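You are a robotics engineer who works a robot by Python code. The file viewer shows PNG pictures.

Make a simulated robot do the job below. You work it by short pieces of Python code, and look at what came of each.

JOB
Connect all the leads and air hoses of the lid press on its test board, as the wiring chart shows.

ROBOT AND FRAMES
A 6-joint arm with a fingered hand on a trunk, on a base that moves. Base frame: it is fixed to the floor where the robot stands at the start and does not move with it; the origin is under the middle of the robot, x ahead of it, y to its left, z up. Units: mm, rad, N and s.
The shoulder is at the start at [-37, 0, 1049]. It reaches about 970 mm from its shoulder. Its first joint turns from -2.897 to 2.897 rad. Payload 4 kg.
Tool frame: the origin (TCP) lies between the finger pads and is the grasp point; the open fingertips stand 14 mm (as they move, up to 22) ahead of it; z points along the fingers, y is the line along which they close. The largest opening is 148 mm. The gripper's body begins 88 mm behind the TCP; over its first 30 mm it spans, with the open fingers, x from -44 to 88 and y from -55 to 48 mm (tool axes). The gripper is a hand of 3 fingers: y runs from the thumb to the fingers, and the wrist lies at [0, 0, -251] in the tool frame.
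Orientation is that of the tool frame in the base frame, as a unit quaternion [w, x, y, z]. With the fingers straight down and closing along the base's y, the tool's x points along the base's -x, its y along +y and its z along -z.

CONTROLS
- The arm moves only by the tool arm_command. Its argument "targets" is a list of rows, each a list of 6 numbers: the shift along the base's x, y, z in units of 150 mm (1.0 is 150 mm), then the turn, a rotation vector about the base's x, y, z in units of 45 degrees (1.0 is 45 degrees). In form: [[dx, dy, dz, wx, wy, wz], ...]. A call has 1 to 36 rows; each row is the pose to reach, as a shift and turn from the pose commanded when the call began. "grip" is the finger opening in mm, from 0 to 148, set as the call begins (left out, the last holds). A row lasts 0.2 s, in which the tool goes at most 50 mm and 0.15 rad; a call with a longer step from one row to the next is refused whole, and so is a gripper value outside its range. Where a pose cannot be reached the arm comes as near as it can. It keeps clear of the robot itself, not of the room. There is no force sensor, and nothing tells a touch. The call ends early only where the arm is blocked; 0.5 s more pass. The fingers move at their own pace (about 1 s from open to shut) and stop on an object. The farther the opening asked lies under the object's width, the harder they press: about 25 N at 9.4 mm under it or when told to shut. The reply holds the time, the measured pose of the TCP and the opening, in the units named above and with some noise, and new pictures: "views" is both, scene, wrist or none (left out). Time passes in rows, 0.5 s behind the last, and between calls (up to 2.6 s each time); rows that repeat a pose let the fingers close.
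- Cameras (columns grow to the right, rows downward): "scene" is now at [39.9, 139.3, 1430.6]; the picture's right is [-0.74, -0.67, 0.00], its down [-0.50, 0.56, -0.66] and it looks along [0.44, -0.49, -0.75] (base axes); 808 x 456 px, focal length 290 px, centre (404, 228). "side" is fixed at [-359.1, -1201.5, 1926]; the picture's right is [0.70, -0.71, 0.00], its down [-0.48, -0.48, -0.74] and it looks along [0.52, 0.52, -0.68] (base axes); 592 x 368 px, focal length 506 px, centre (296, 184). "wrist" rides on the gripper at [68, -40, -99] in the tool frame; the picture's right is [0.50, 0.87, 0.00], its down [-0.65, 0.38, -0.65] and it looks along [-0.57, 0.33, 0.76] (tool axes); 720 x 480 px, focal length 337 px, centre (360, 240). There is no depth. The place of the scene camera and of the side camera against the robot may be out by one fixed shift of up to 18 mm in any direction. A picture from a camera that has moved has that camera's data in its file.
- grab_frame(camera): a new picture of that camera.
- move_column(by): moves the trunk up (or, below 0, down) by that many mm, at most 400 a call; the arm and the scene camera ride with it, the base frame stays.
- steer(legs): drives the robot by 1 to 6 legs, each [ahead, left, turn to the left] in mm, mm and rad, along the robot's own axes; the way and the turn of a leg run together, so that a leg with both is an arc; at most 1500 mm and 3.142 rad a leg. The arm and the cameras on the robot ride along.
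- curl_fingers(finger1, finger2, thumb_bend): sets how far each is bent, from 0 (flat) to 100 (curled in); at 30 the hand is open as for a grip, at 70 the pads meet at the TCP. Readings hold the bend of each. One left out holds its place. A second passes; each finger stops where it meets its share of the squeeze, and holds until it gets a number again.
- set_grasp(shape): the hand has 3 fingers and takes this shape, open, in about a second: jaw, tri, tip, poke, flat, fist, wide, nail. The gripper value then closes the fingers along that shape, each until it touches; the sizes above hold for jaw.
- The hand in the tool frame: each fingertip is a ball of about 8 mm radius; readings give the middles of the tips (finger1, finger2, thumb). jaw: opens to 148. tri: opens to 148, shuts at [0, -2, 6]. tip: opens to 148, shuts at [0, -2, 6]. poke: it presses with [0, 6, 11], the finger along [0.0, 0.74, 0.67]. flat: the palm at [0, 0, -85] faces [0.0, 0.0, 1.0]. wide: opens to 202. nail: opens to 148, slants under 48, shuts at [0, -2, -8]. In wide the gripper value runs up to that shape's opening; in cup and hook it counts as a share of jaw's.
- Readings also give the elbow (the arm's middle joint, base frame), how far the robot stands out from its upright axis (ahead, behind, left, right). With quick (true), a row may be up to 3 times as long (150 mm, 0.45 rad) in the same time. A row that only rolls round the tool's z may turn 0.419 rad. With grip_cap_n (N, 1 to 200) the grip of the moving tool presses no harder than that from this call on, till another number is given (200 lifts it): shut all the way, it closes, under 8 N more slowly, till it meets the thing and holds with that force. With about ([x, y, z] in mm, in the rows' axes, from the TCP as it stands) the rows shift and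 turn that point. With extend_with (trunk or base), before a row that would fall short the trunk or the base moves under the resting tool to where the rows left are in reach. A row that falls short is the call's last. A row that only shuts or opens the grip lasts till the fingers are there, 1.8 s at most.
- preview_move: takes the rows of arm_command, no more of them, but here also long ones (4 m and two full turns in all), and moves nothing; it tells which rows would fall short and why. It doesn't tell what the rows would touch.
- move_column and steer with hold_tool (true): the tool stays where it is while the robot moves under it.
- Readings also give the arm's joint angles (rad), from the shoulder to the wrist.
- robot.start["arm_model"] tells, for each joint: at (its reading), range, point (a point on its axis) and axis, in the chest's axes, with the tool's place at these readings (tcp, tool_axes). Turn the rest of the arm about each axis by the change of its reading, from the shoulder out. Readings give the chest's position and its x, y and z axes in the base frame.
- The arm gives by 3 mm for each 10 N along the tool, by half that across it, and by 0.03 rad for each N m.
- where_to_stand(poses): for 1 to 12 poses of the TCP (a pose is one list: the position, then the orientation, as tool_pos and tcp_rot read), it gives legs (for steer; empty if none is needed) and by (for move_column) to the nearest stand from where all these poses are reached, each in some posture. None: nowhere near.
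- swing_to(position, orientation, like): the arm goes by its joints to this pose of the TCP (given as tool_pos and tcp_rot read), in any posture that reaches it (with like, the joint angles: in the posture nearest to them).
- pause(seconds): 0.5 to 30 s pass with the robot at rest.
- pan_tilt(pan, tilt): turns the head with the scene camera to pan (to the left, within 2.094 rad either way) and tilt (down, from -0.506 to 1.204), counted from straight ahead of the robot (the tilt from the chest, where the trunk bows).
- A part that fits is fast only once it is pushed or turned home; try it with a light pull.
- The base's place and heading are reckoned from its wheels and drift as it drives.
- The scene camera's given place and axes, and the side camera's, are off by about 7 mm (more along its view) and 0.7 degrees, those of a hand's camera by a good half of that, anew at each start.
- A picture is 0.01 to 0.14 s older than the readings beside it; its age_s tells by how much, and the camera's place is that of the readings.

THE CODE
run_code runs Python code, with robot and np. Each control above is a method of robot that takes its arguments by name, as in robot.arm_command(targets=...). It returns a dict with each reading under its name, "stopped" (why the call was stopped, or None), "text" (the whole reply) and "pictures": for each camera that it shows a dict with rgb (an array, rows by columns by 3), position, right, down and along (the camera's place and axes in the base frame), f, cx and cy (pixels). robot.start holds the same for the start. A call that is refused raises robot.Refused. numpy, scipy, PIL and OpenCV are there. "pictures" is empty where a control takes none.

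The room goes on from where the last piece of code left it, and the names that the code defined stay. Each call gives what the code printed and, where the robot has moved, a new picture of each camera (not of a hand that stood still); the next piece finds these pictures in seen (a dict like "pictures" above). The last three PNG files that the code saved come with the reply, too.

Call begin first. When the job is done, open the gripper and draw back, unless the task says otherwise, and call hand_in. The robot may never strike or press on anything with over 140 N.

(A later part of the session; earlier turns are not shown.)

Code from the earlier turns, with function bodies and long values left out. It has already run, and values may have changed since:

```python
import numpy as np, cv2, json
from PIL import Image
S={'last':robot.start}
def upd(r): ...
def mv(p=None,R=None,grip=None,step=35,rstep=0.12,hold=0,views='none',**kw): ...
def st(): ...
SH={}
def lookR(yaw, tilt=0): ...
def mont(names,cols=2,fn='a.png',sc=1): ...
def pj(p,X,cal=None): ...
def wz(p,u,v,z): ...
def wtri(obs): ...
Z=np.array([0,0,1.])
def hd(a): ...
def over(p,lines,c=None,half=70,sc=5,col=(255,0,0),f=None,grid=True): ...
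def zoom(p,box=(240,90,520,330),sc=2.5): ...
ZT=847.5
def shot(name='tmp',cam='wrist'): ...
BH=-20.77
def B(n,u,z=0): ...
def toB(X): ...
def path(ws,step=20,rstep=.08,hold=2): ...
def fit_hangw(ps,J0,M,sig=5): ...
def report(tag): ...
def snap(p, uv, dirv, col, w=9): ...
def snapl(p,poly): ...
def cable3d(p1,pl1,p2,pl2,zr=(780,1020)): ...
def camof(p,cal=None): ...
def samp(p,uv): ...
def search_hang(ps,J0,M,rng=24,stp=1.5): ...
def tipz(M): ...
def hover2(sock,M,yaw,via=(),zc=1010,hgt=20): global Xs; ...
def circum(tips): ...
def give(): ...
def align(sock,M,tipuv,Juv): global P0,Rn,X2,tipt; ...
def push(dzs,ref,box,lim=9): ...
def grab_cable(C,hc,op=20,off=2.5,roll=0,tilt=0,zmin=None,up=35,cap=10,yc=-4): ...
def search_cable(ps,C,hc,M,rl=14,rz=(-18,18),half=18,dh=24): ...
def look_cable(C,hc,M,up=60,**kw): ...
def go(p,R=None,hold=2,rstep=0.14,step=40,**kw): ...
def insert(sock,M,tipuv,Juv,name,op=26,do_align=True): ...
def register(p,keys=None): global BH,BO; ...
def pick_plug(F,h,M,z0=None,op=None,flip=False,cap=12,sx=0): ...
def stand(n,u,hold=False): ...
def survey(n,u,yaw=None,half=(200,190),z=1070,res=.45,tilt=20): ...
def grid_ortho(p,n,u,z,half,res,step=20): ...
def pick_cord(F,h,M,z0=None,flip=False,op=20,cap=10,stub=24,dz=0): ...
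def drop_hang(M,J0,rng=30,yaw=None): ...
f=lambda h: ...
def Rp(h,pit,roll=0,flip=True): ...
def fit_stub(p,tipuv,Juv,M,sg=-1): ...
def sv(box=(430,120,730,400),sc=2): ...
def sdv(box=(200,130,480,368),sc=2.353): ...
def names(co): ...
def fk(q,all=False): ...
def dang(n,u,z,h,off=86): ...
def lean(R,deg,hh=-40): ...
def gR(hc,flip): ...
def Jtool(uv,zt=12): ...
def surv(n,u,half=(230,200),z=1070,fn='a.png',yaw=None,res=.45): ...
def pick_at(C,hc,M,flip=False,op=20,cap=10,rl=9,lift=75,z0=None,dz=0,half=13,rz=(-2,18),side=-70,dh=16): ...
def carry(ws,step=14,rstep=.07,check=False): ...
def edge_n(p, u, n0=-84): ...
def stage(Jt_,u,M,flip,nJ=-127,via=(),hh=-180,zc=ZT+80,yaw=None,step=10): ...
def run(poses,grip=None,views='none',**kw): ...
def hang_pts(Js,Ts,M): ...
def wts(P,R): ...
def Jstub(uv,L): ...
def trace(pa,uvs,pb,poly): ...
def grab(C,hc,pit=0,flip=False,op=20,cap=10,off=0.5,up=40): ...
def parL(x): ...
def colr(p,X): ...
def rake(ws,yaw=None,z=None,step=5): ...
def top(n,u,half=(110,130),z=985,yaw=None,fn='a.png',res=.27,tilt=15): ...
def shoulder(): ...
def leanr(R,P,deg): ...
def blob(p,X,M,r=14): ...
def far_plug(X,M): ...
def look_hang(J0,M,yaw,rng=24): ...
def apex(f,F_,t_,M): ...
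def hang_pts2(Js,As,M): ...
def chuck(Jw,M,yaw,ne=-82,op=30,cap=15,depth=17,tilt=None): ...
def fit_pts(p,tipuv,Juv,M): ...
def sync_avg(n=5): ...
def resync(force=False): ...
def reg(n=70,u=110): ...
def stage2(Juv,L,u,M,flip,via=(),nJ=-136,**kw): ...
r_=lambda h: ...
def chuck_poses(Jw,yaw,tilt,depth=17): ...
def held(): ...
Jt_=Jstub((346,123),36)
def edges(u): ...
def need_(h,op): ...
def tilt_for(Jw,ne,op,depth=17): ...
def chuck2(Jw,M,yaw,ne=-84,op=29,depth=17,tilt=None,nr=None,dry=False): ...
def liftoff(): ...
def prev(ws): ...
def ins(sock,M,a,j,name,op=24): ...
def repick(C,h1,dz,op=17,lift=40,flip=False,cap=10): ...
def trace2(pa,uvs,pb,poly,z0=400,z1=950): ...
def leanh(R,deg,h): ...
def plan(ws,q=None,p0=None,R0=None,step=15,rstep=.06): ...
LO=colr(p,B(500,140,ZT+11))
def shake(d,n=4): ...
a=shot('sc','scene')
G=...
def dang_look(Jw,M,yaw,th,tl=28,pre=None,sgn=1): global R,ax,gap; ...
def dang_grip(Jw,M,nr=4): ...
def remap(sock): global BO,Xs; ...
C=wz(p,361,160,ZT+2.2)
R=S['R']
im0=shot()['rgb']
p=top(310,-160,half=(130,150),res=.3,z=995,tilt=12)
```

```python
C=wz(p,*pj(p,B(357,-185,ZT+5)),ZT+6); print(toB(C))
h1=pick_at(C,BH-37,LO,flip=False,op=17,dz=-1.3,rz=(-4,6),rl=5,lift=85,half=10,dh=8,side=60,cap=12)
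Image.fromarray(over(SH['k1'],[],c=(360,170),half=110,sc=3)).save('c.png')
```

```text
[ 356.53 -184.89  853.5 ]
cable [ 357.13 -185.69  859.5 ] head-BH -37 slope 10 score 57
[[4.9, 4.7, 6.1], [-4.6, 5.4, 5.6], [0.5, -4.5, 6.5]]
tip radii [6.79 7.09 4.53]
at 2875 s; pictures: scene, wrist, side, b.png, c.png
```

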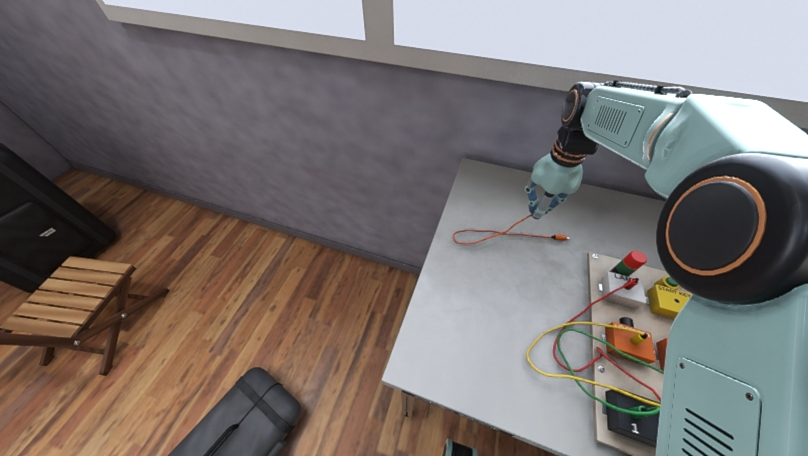

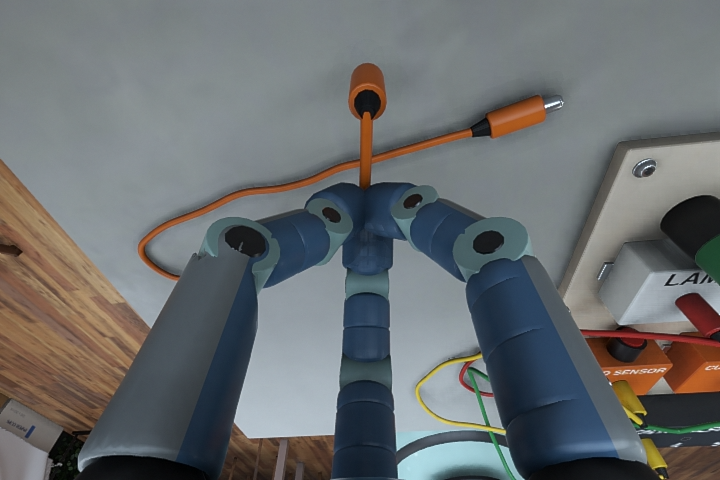

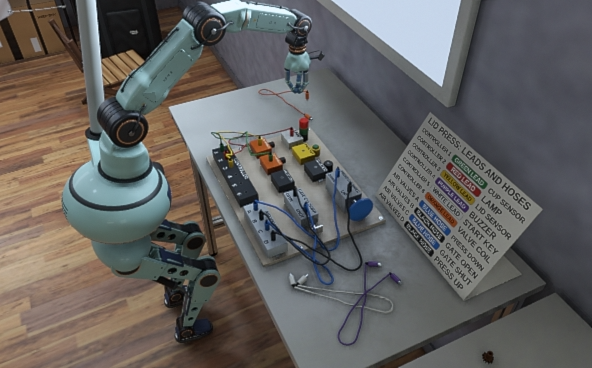

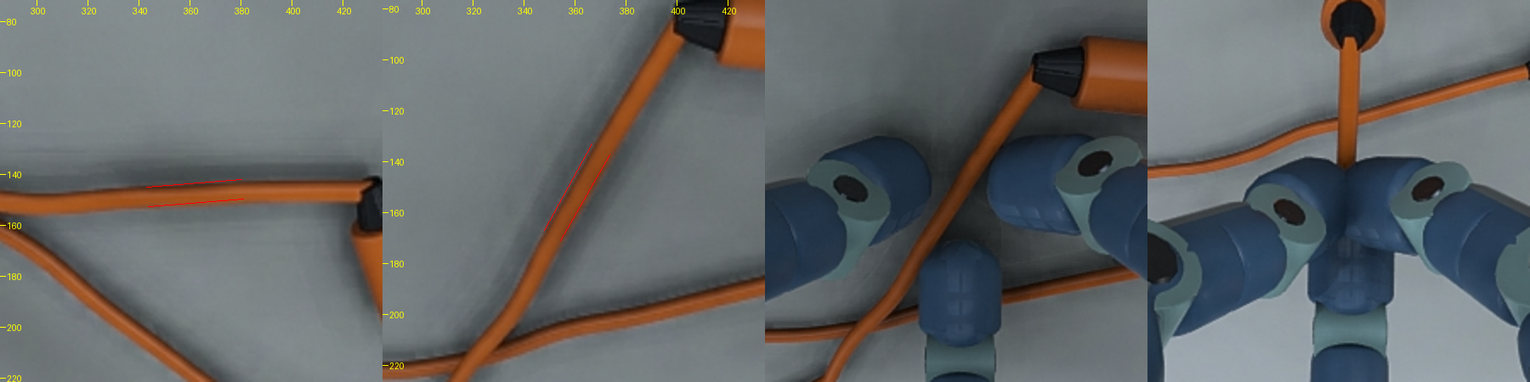

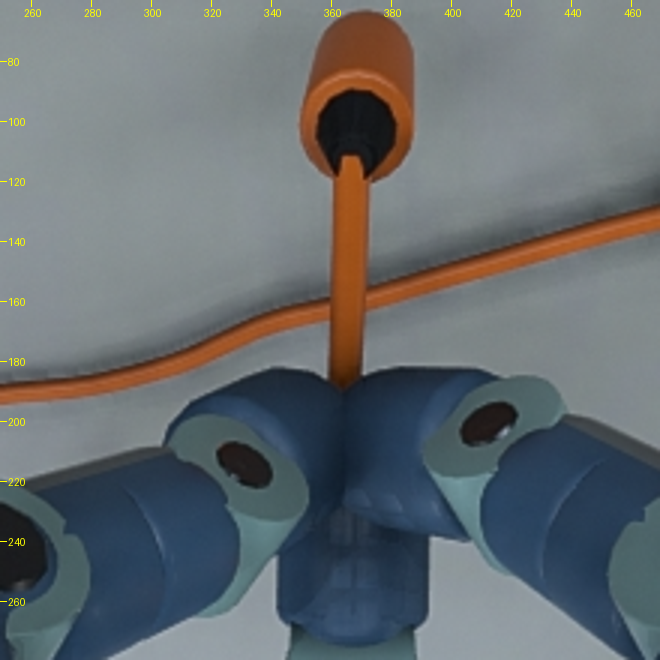

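```python
carry([(B(295,-160,ZT+90),gR(BH-85,False)),(B(200,-205,ZT+88),gR(BH-150,False)),(B(70,-255,ZT+80),gR(BH-195,False))],step=9)
a=sv((380,170,680,400),2.5)
stand(-410,-10,hold=True); sync_avg(3)
Jt_=Jstub((366.5,112),38); print(Jt_); R=gR(BH-197,False); G=B(-129,-255,0)-R@np.r_[Jt_[:2],0]
carry([(np.r_[G[:2],ZT+72],R),(np.r_[G[:2],ZT+20],R)],step=7); mont([a,cv2.resize(sdv((140,60,320,198),4),(750,575))])
```

```text
Traceback (most recent call last):
  File "code282", line 1, in <module>
    carry([(B(295,-160,ZT+90),gR(BH-85,False)),(B(200,-205,ZT+88),gR(BH-150,False)),(B(70,-255,ZT+80),gR(BH-195,False))],step=9)
    ~~~~~^^^^^^^^^^^^^^^^^^^^^^^^^^^^^^^^^^^^^^^^^^^^^^^^^^^^^^^^^^^^^^^^^^^^^^^^^^^^^^^^^^^^^^^^^^^^^^^^^^^^^^^^^^^^^^^^^^^^^^^
  File "code123", line 2, in carry
    run(path(ws,step=step,rstep=rstep,hold=3)); ok=held(); resync()
        ~~~~^^^^^^^^^^^^^^^^^^^^^^^^^^^^^^^^^
  File "code35", line 21, in path
    if c[0]<0.02 or c[1]>0.45: raise Exception('bad path %s'%(c,))
                               ^^^^^^^^^^^^^^^^^^^^^^^^^^^^^^^^^^^
Exception: bad path (np.float64(-2.590327808784661), np.float64(0.07730483659006104), array([-0.54,  0.07,  0.  ,  2.16, -0.13,  0.76,  5.59]))
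at 2875 s; pictures: none, as the robot has not moved
```

```python
st()
carry([(B(300,-215,ZT+200),gR(BH+10,False)),(B(220,-250,ZT+350),gR(BH+80,False)),(B(150,-265,ZT+440),gR(BH+150,False))],step=12)
r=upd(robot.move_column(by=100)); sync_avg(3); mv(B(140,-275,1395),gR(BH+165,False),step=8,hold=6); st()
Image.fromarray(sdv((200,0,380,170),4)).save('a.png')
```

```text
t 2874.4 pos [769. -94. 934.] err [ 1.08 -2.   -0.5 ] rerr [ 0.26 -0.01  0.06] g 0.0 q [-0.195, 0.646, 0.0, 1.126, -0.033, 1.194, 2.407]
tip radii [5.8  5.73 5.7 ]
sync [ 0.78 -1.3  99.27] [-0.15 -0.05 -0.02]
t 2894.2 pos [ 601.2   72.1 1394.2] err [-0.31 -0.12 -0.8 ] rerr [0.04 0.11 0.2 ] g 0.0 q [-0.557, 0.133, 0.0, 1.063, -0.054, 1.864, -0.787]
at 2895 s; pictures: scene, wrist, side, a.png
```

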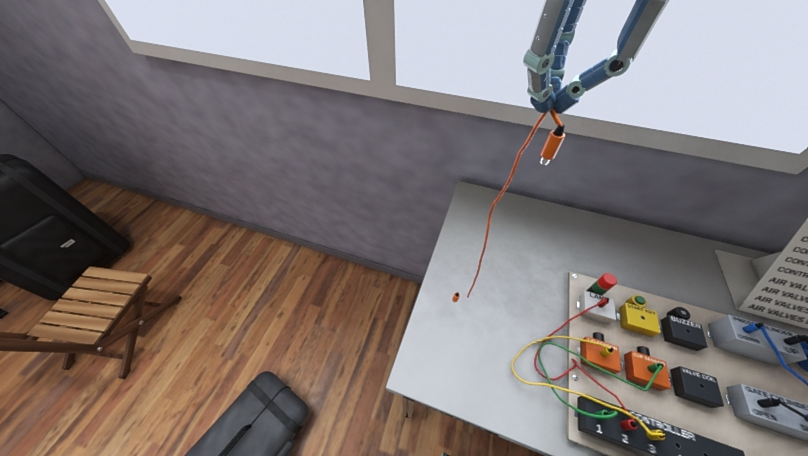

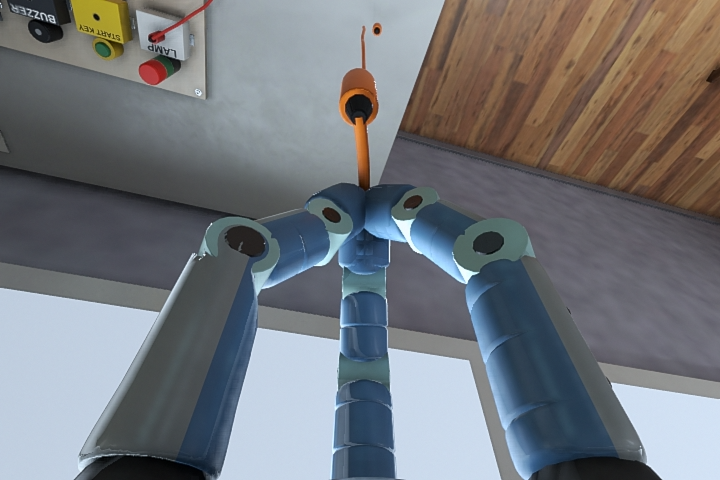

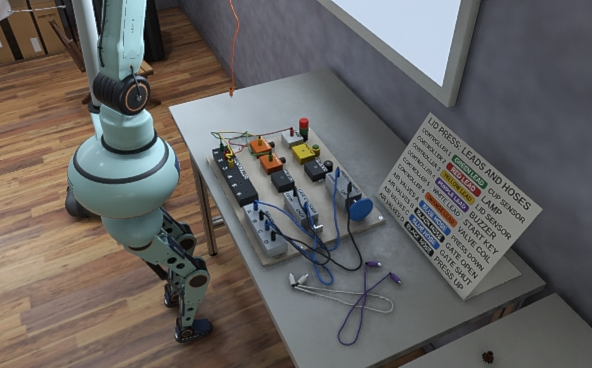

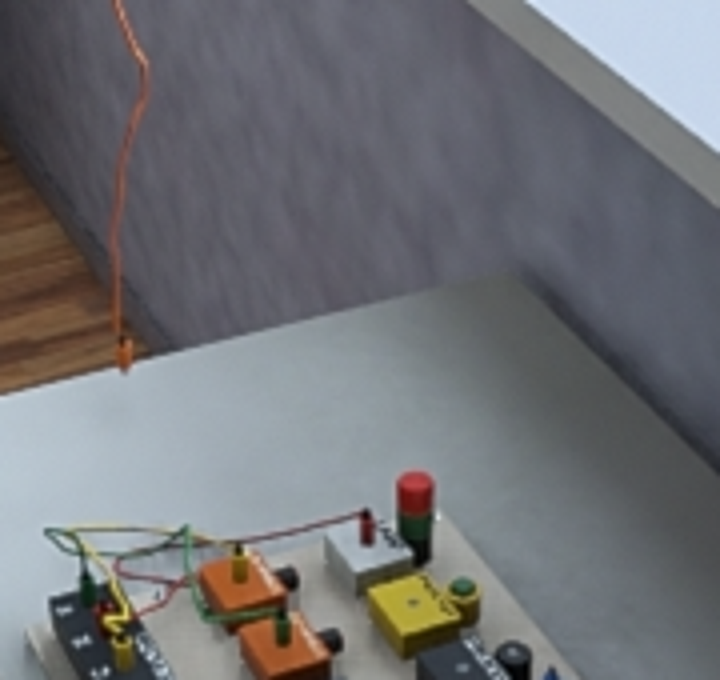

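```python
mv(B(120,-305,1395),step=6,hold=4); stand(-400,-60); sync_avg(3); print(toB(S['p']))
mv(B(-135,-290,1392),gR(BH+180,False),step=7,hold=8); upd(robot.pause(seconds=4)); X=far_plug(S['p']-Z*485+hd(BH)*20+hd(BH-90)*20,LO)
if toB(X)[0]<-98:
    r=upd(robot.move_column(by=-100)); sync_avg(3); mv(B(-132,-290,1195),step=10,hold=6); X=far_plug(X-Z*197,LO)
```

```text
stand [-400.79  -58.73    0.  ] -0.389
sync [-0.17  1.6   0.2 ] [ 0. -0.  0.]
[ -48.14 -290.67 1395.1 ]
plug [-155.69 -268.29  977.58] [[0.2, -1.6], [-0.7, 0.4]]
sync [  0.53  -1.15 -98.9 ] [ 0.  0. -0.]
plug [-134.73 -300.57  716.65] [[-0.5, 3.6], [1.8, -1.2]]
at 2924 s; pictures: scene, wrist, side
```

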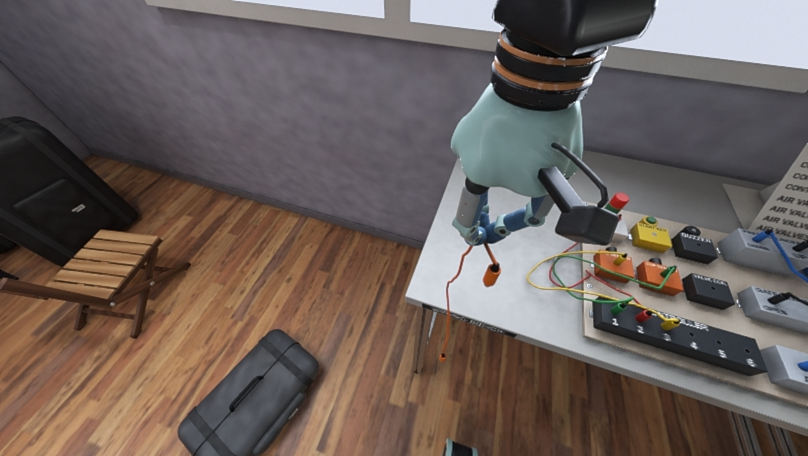

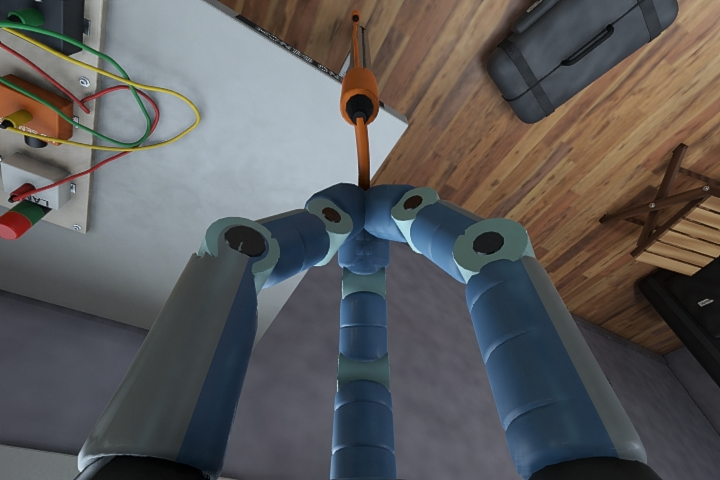

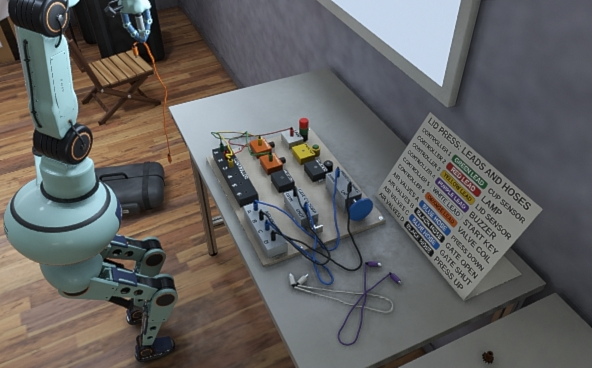

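```python
carry([(B(-10,-285,1190),gR(BH+145,False)),(B(70,-285,1160),gR(BH+115,False))],step=10)
stand(-250,-80,hold=True); sync_avg(3)
carry([(B(175,-285,1090),gR(BH+70,False)),(B(245,-287,1010),gR(BH+40,False)),(B(295,-290,ZT+70),gR(BH+22,False))],step=8); upd(robot.pause(seconds=3))
a=shot('sc','scene'); b=shot('sd','side'); mont([over(a,[],c=(445,405),half=50,sc=6),over(b,[],c=(175,130),half=50,sc=6)])
```

```text
tip radii [5.99 4.68 5.7 ]
stand [-252.91  -80.57    0.  ] -0.385
sync [ 0.1   0.17 -0.17] [0. 0. 0.]
tip radii [5.85 4.32 5.5 ]
at 2953 s; pictures: scene, wrist, side, a.png
```

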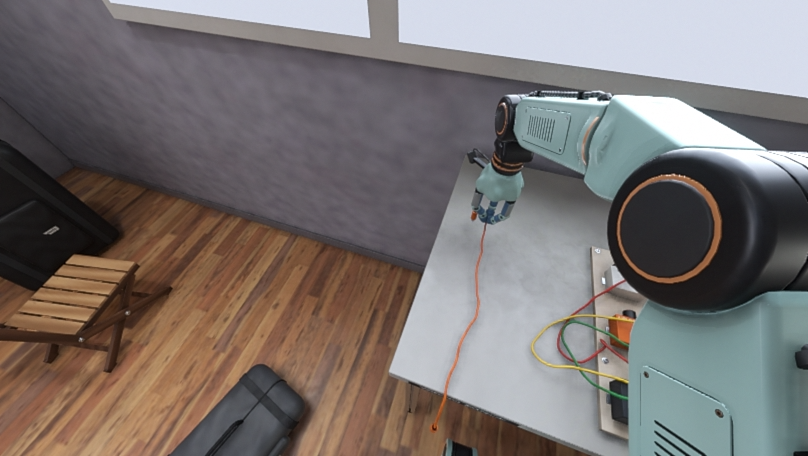

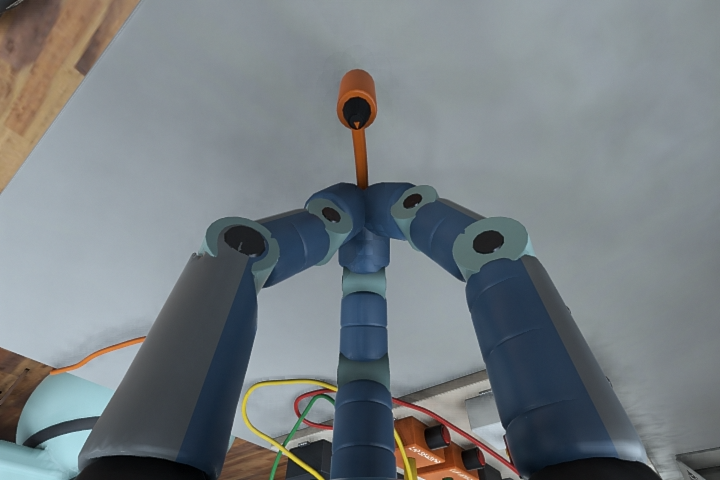

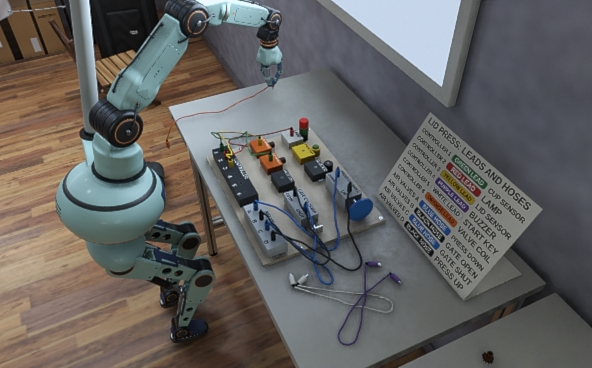

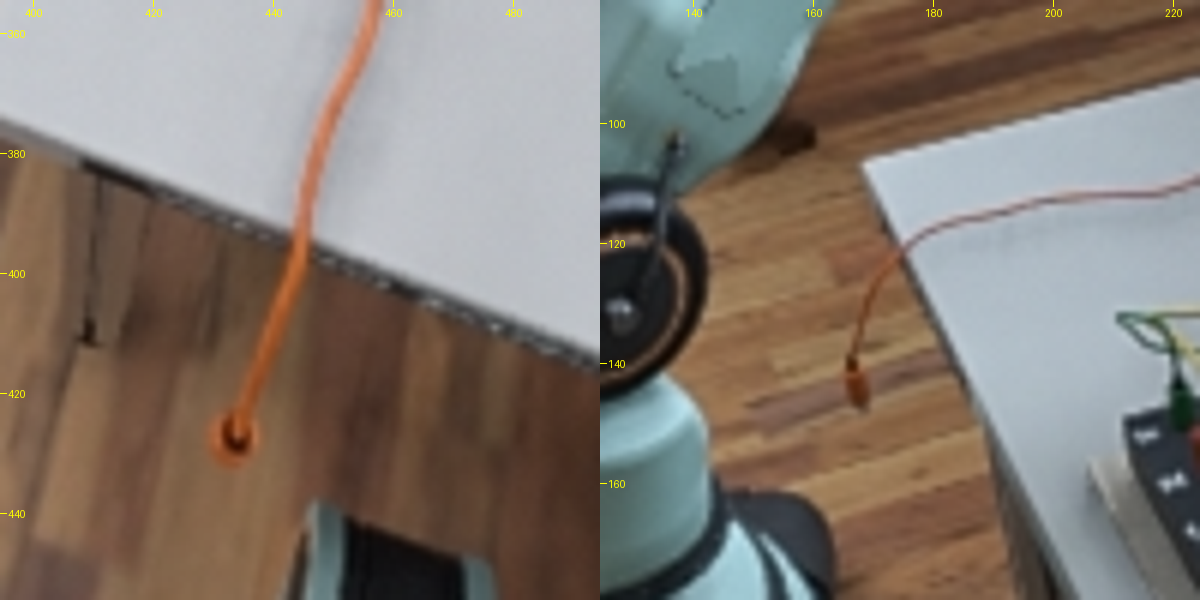

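```python
J,e=wtri([(a,434.3,426),(b,166,139)]); E=wz(a,444.5,395,ZT+2); print(toB(J),e,toB(E),np.linalg.norm(J-E))
n1=295+np.linalg.norm(J-E)*1.03-39+4; print(n1)
mv(B(n1,-295,ZT+70),step=4,hold=2); mv(B(n1+2,-295,ZT+54),step=4); mv(B(n1,-275,ZT+45),step=3); mv(B(n1-3,-262,ZT+23),step=3,hold=4); im1=zoom(shot(),(218,30,503,315),2)
a=shot('sc','scene'); b=shot('sd','side'); mont([over(a,[],c=(445,405),half=50,sc=6),over(b,[],c=(175,130),half=50,sc=6)]); Image.fromarray(im1).save('b.png')
```

```text
[-134.93 -292.15  788.69] [[0.1, -0.5], [-0.2, 0.1]] [ -91.47 -290.6   849.5 ] 74.7626450095102
337.0055243597955
at 2962 s; pictures: scene, wrist, side, a.png, b.png
```

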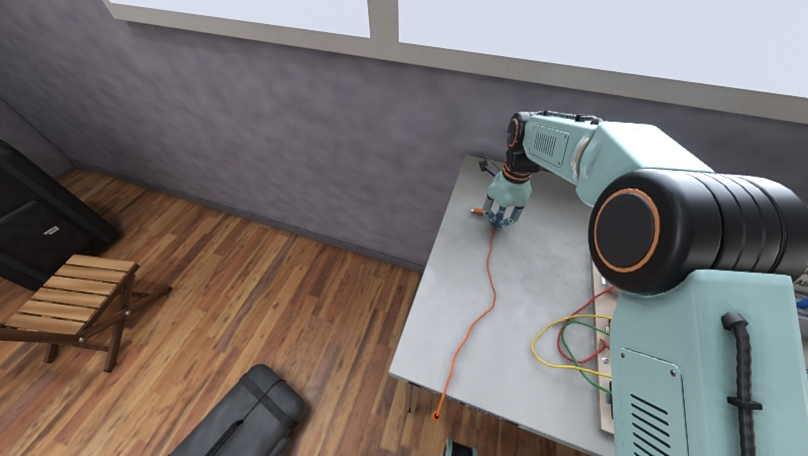

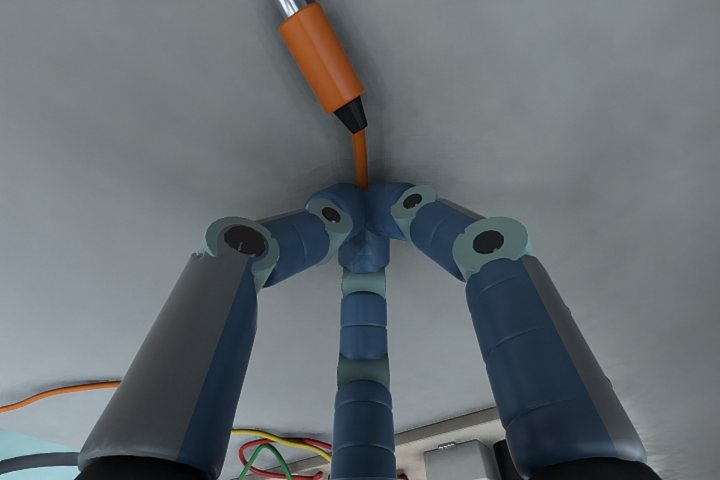

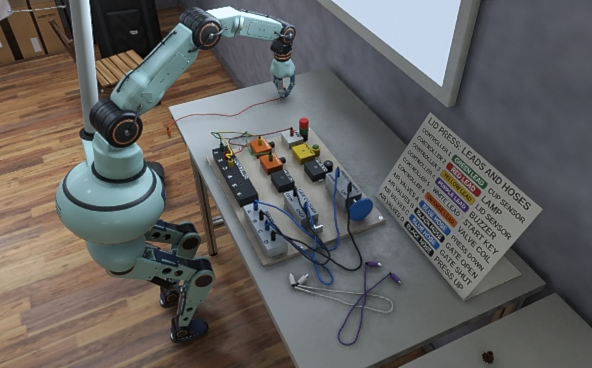

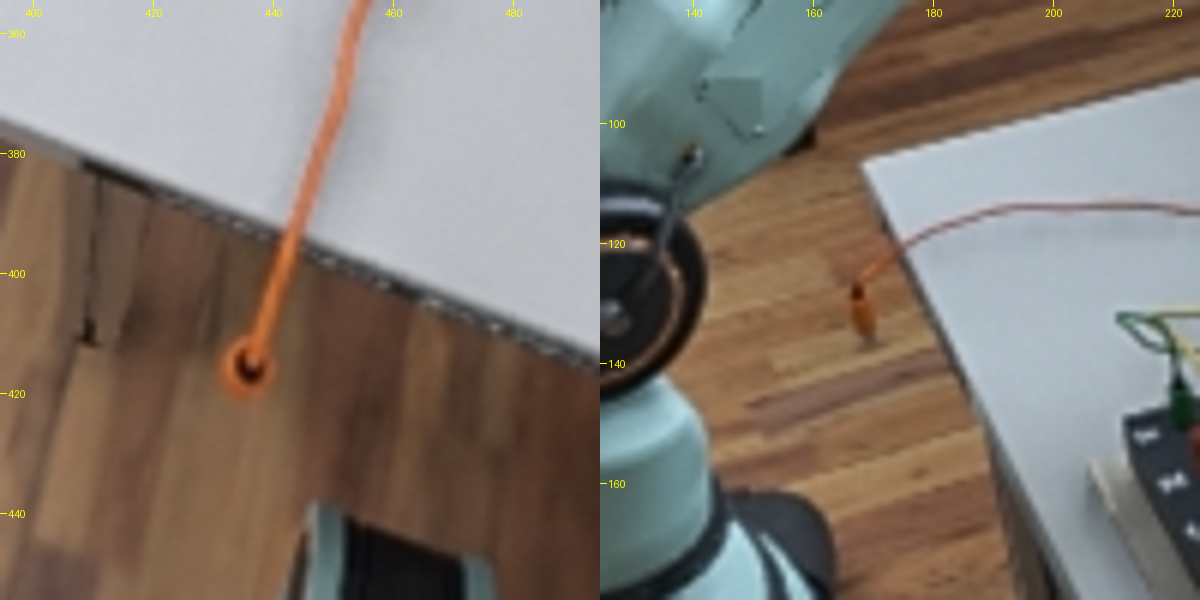

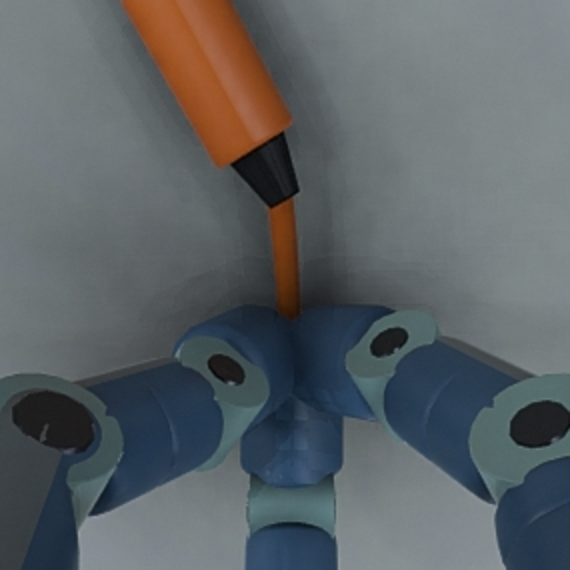

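```python
mv(grip=16,hold=3); mv(grip=60,hold=5); mv(S['p']+Z*60,step=8,hold=2)
a=shot('sc','scene'); b=shot('sd','side'); J,e=wtri([(a,436.5,415),(b,167,127)]); print(toB(J),e); mont([over(a,[],c=(445,405),half=50,sc=4),over(b,[],c=(175,130),half=50,sc=4)],2,'b.png')
go(B(80,-260,1010),lookR(BH,0)); stand(-410,-15); sync_avg(3)
Jw,ims=look_hang(J+hd(BH)*6,LO,BH+60,rng=24); mont(ims); mont(['oh1','oh2'],2,'c.png')
```

```text
[-122.05 -295.53  836.93] [[0.2, -0.8], [-0.3, 0.1]]
stand [-409.58  -14.41    0.  ] -0.385
sync [-0.2  0.1 -0.2] [0. 0. 0.]
J [374.87 187.67 829.04] B [-113.1  -300.18  829.04] lean [0.52 0.25] score [np.float32(18.6), np.float32(14.5)]
at 2982 s; pictures: scene, wrist, side, b.png, a.png, c.png
```

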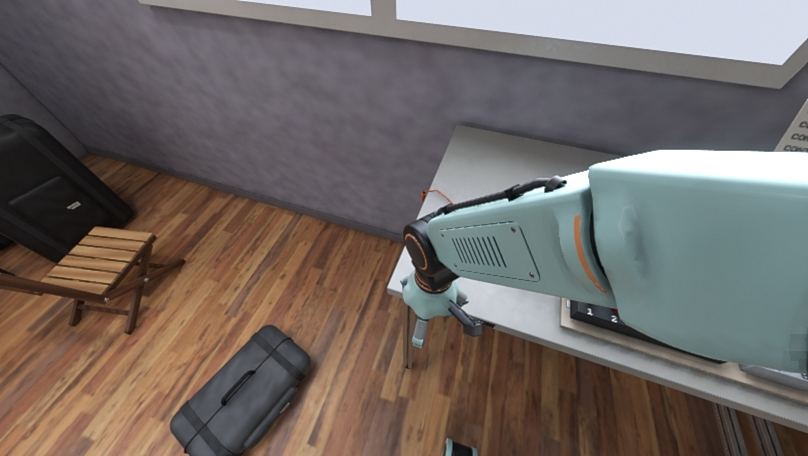

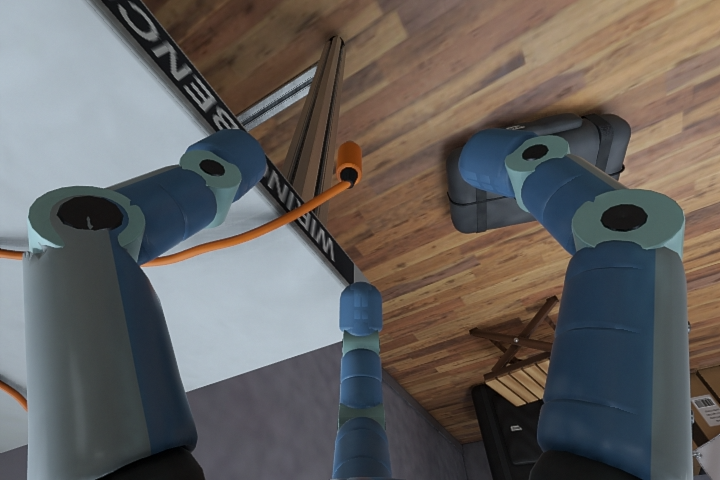

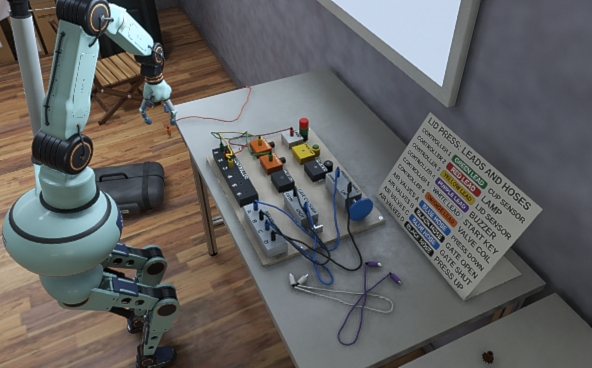

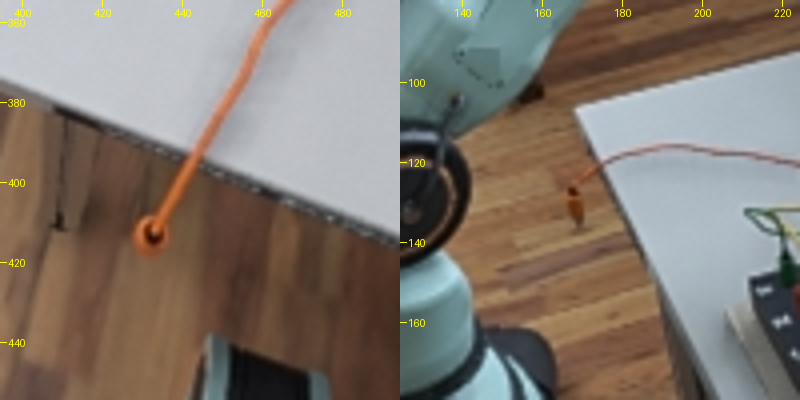

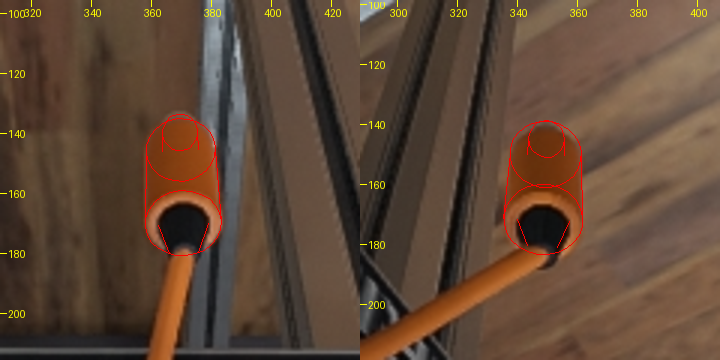

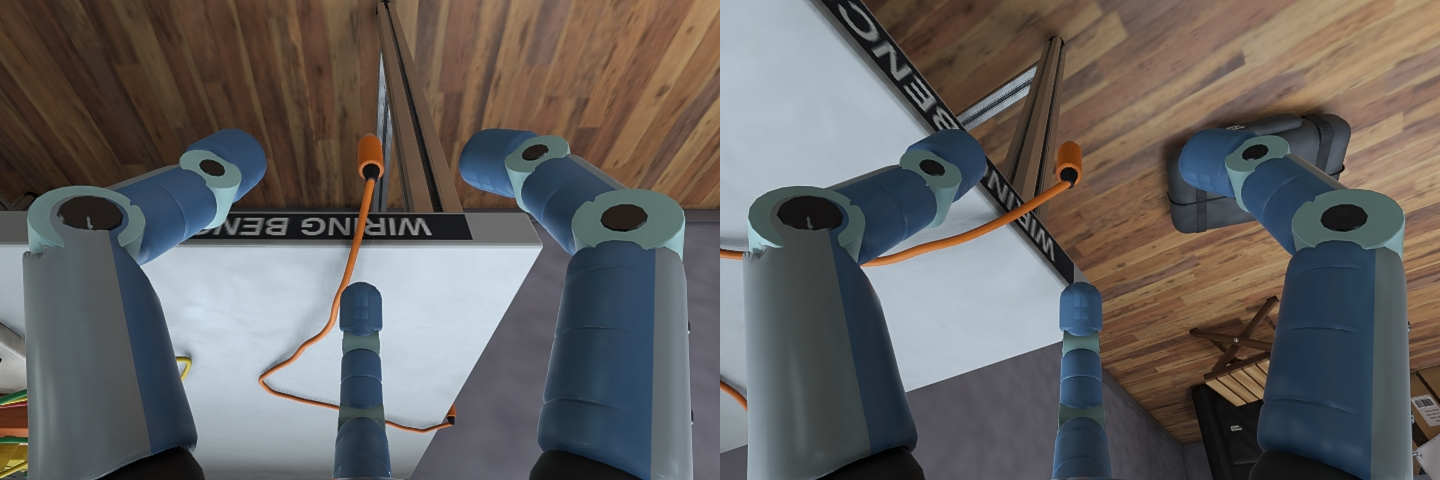

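```python
print(toB(wz(SH['oh1'],420,245,ZT)))
chuck2(Jw+Z*1,LO,BH+55,ne=-83.5,op=28); liftoff()
run(path([(B(-60,-270,1050),lookR(BH+40,0))],step=12,hold=2)); Image.fromarray(sdv((140,40,340,200),4)).save('a.png')
```

```text
[ -82.02 -327.83  847.5 ]
dist 29.6 below 34 tilt 9
ik (np.float64(0.4066078106673534), np.float64(0.1637676357694794), array([-0.8 ,  0.38,  0.  ,  2.16, -0.6 ,  0.43, -0.69]))
give [-0.52  0.54 -1.42]
[[9.7, 5.9, 6.4], [-10.1, 6.0, 6.0], [-0.7, -12.7, 5.3]] 9.3 centre [-0.23 -0.76]
[[9.7, 5.9, 6.4], [-10.1, 6.0, 6.0], [-0.7, -12.7, 5.3]]
at 2997 s; pictures: scene, wrist, side, b.png, a.png
```

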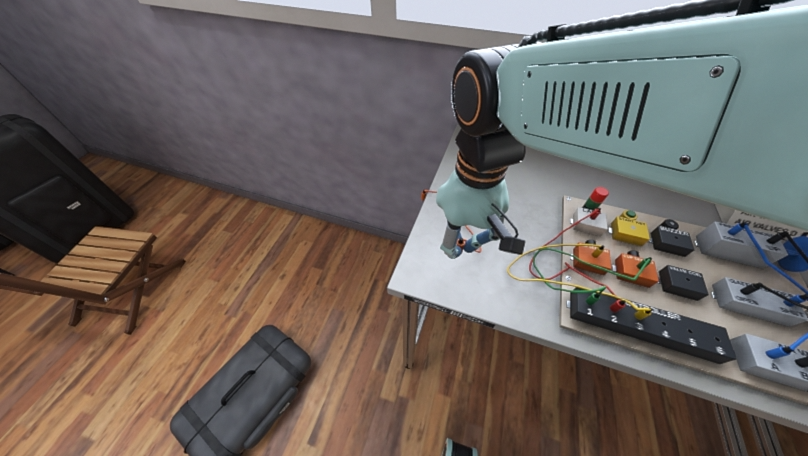

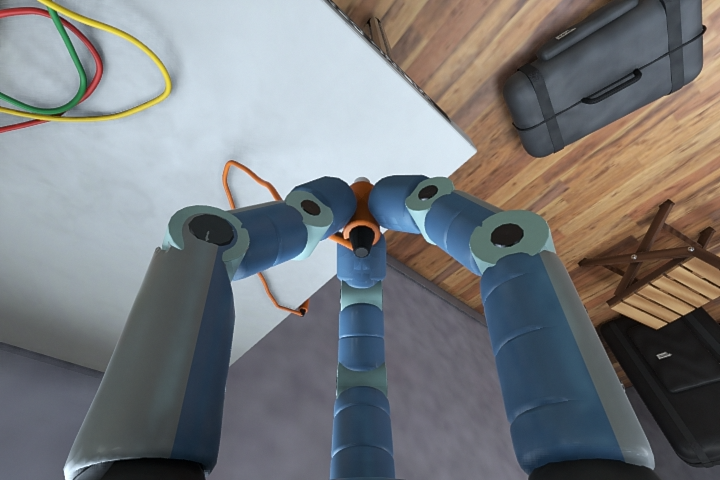

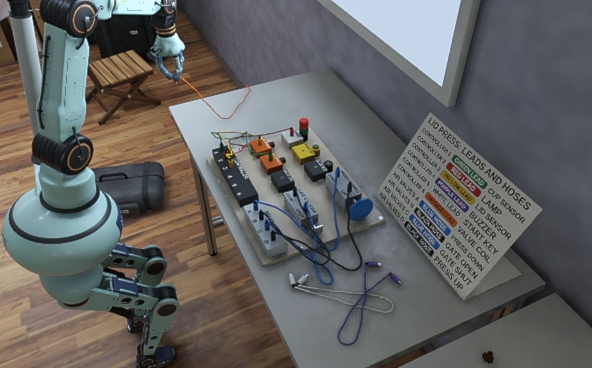

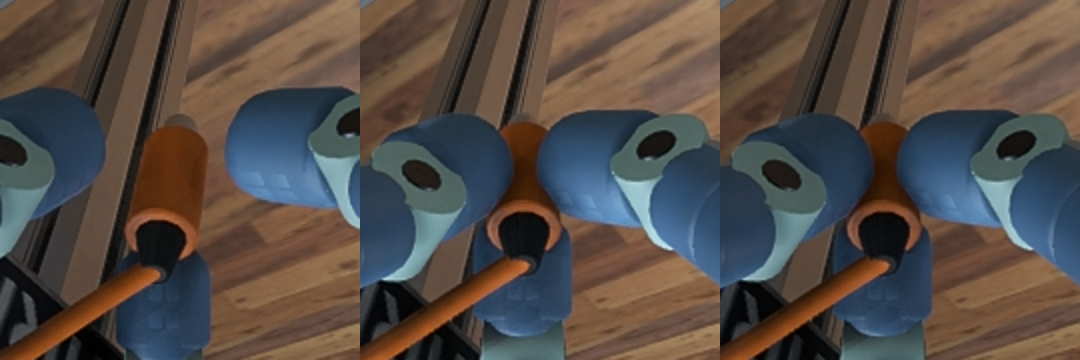

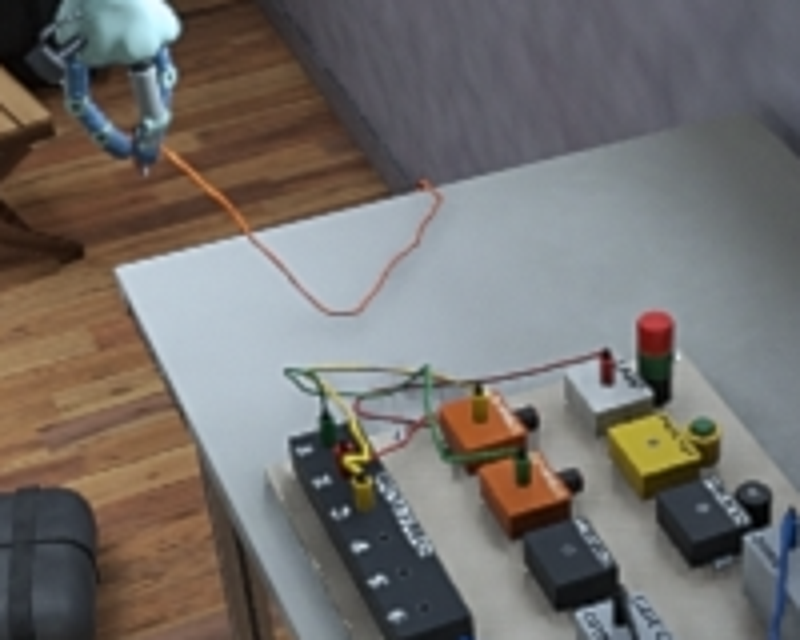

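```python
run(path([(B(-20,-270,1180),lookR(BH+20,0)),(B(-50,-270,1295),lookR(BH-10,0))],step=10,hold=2)); a=sdv((140,20,340,200),3)
r=upd(robot.move_column(by=112)); sync_avg(3); mv(B(-55,-275,1415),step=6,hold=6); b=sdv((140,20,340,200),3); st(); mont([a,b]); print(S['last']['fingertips'])
```

```text
sync [  0.82   0.15 111.2 ] [ 0.    0.   -0.12]
t 3009.9 pos [ 420.7  143.2 1414.7] err [ 0.86  0.11 -0.3 ] rerr [0. 0. 0.] g 9.3 q [-0.695, 0.192, 0.0, 0.988, -0.054, 1.902, -0.211]
[[9.7, 5.9, 6.4], [-9.7, 6.0, 6.0], [-0.7, -12.7, 5.3]]
at 3011 s; pictures: scene, wrist, side, a.png
```

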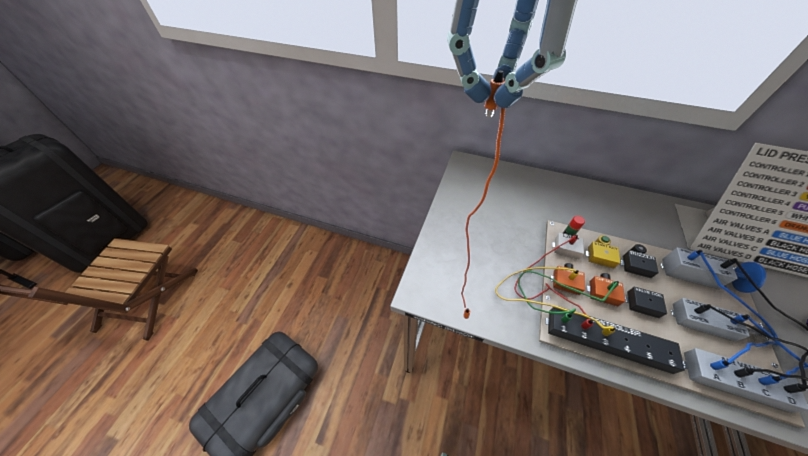

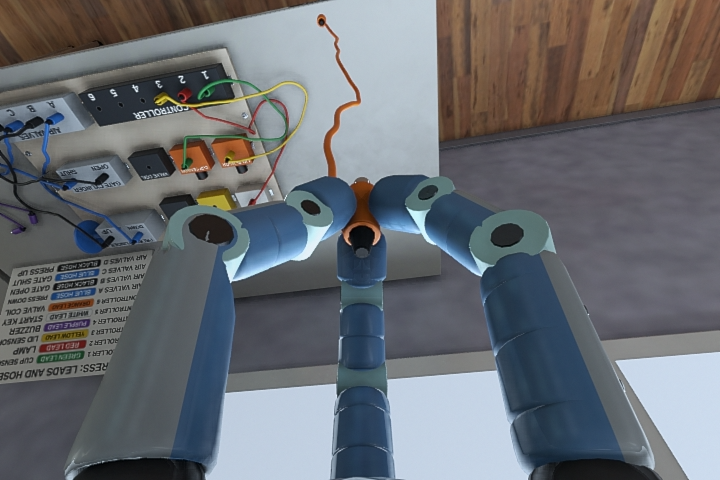

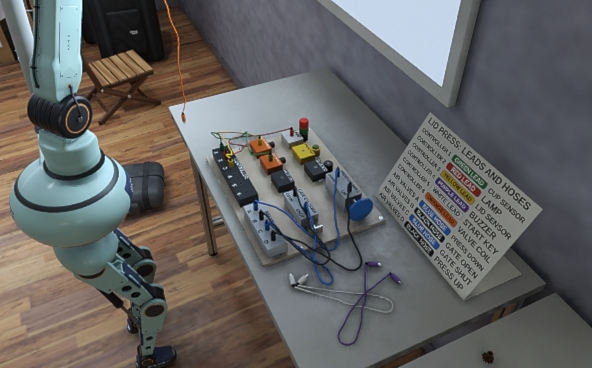

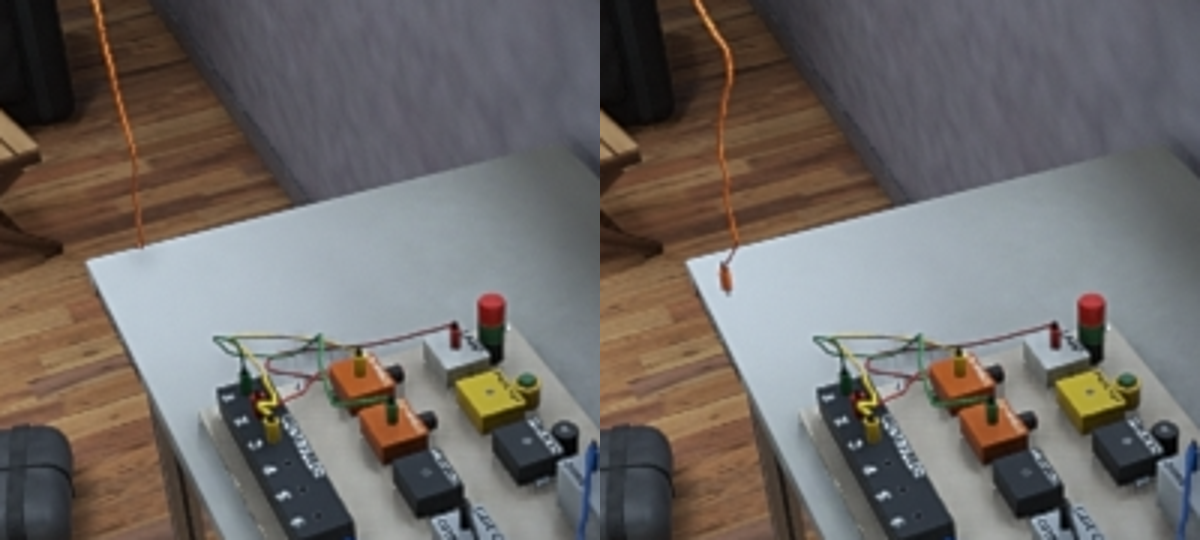

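```python
stand(-525,-15); sync_avg(2); r=upd(robot.move_column(by=-112)); sync_avg(2); stand(-525,245); sync_avg(3); print(toB(S['p']))
ws=[(B(-170,130,1200),lookR(BH-60,0)),(B(-150,215,1040),lookR(BH-120,0))]; t=prev(ws); run(path(ws,step=10,hold=6)); a=sdv((150,100,380,368),3)
im=hover2('c6',LO,BH-120,zc=1000); Image.fromarray(im).save('a.png'); Image.fromarray(a).save('b.png')
```

```text
stand [-524.17  -17.03    0.  ] -0.391
sync [-1.   0.2  0.4] [-0.  0.  0.]
sync [   0.2    -0.4  -111.85] [ 0.1  -0.06  0.  ]
stand [-521.9   244.64    0.  ] -0.386
sync [ 0.1  0.  -0.1] [ 0. -0. -0.]
[-168.79  -14.64 1303.8 ]
every row is in reach
fingertips at the last pose, as now bent (base frame): [[164.0, -283.0, 1034.0], [144.0, -286.0, 1034.0], [151.0, -267.0, 1035.0]]
t 3042.0 pos [ 291.9 -333.1  950.9] err [-0.97  0.51 -0.2 ] rerr [ 0.   -0.    0.03] g 9.3 q [-0.072, 0.408, 0.0, 1.497, -0.014, 1.056, 1.107]
[[9.7, 5.9, 6.4], [-9.7, 6.0, 6.0], [-0.7, -12.7, 5.3]]
socket vs map [0.9 0.5 0. ] 85
at 3043 s; pictures: scene, wrist, side, a.png, b.png
```

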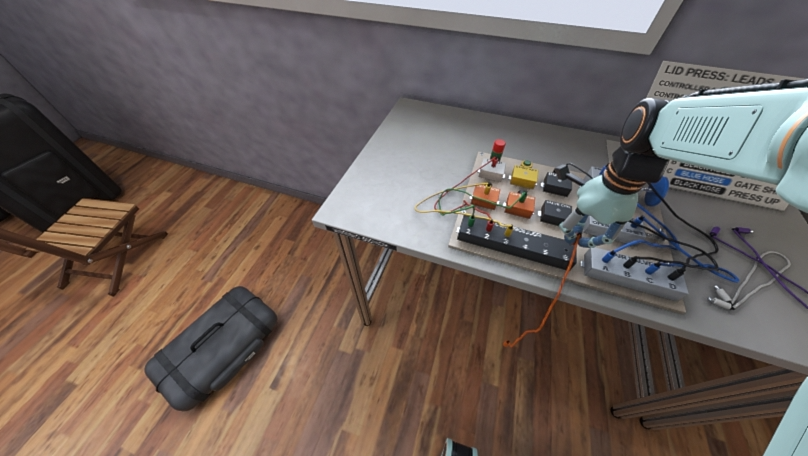

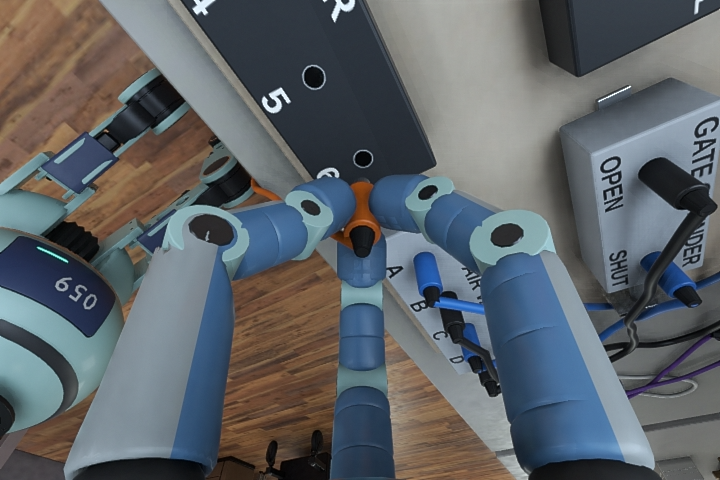

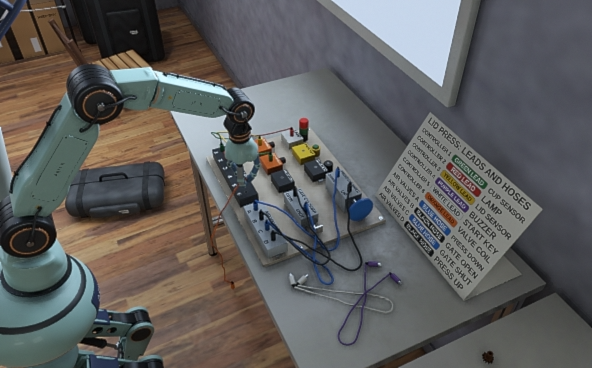

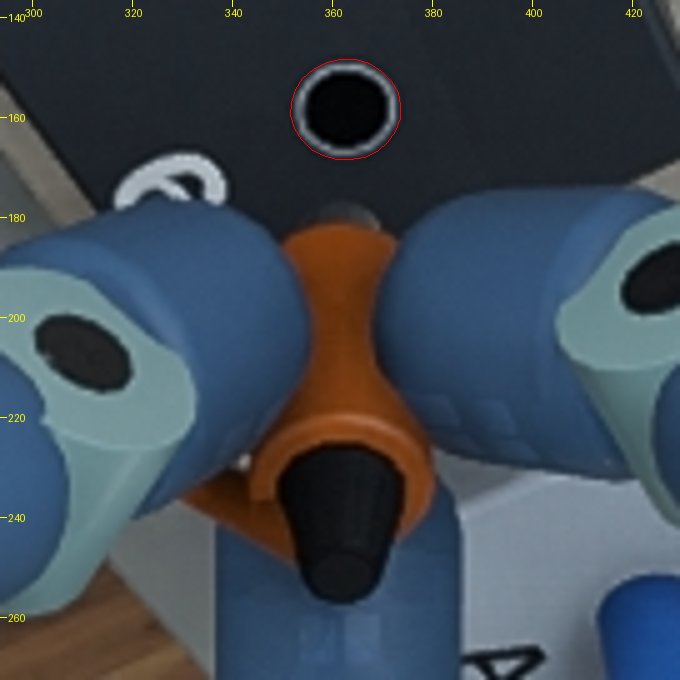

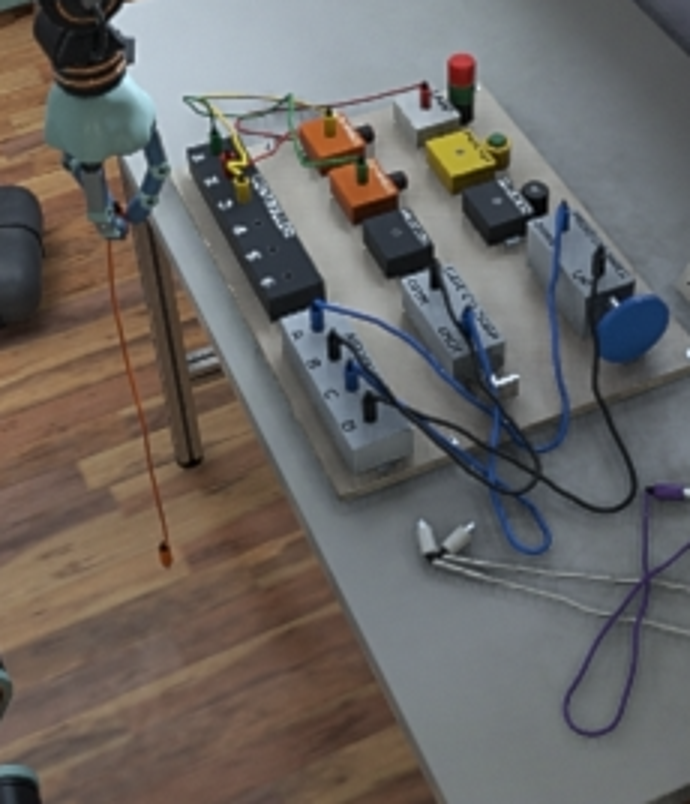

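```python
mv(grip=0,hold=2,grip_cap_n=20)
ins('c6',LO,(362,181.3),(361.7,251.5),'orange')
```

```text
chuck [ 0.02 -0.78 16.53 -0.48  0.59] c0 [-0.03 -0.87] tip [ 0.3  -0.56 34.82] cost 0.0
again [ 0.5 -0.3  0. ] 62
-1:0.1/1.1 -4:-2.2/1.8 -7:-3.5/3.5 -10:-5.3/4.7 -13:-8.6/4.4 -16:-11.5/4.5 -18.5:-11.8/6.7 cone [-0.6  2. ] centre [-0.26  0.73]
pull: give -1.8 cone [-0.9  0. ]
seated face vs socket [0.01 0.25 0.29]
{'A': 'blue1', 'down': 'blue1', 'C': 'blue2', 'shut': 'blue2', 'up': 'black1', 'D': 'black1', 'open': 'black2', 'B': 'black2', 'lamp': 'red', 'c2': 'red', 'c1': 'green', 'cup': 'green', 'lid': 'yellow', 'c3': 'yellow', 'c6': 'orange'}
at 3064 s; pictures: scene, wrist, side, b.png, a.png
```

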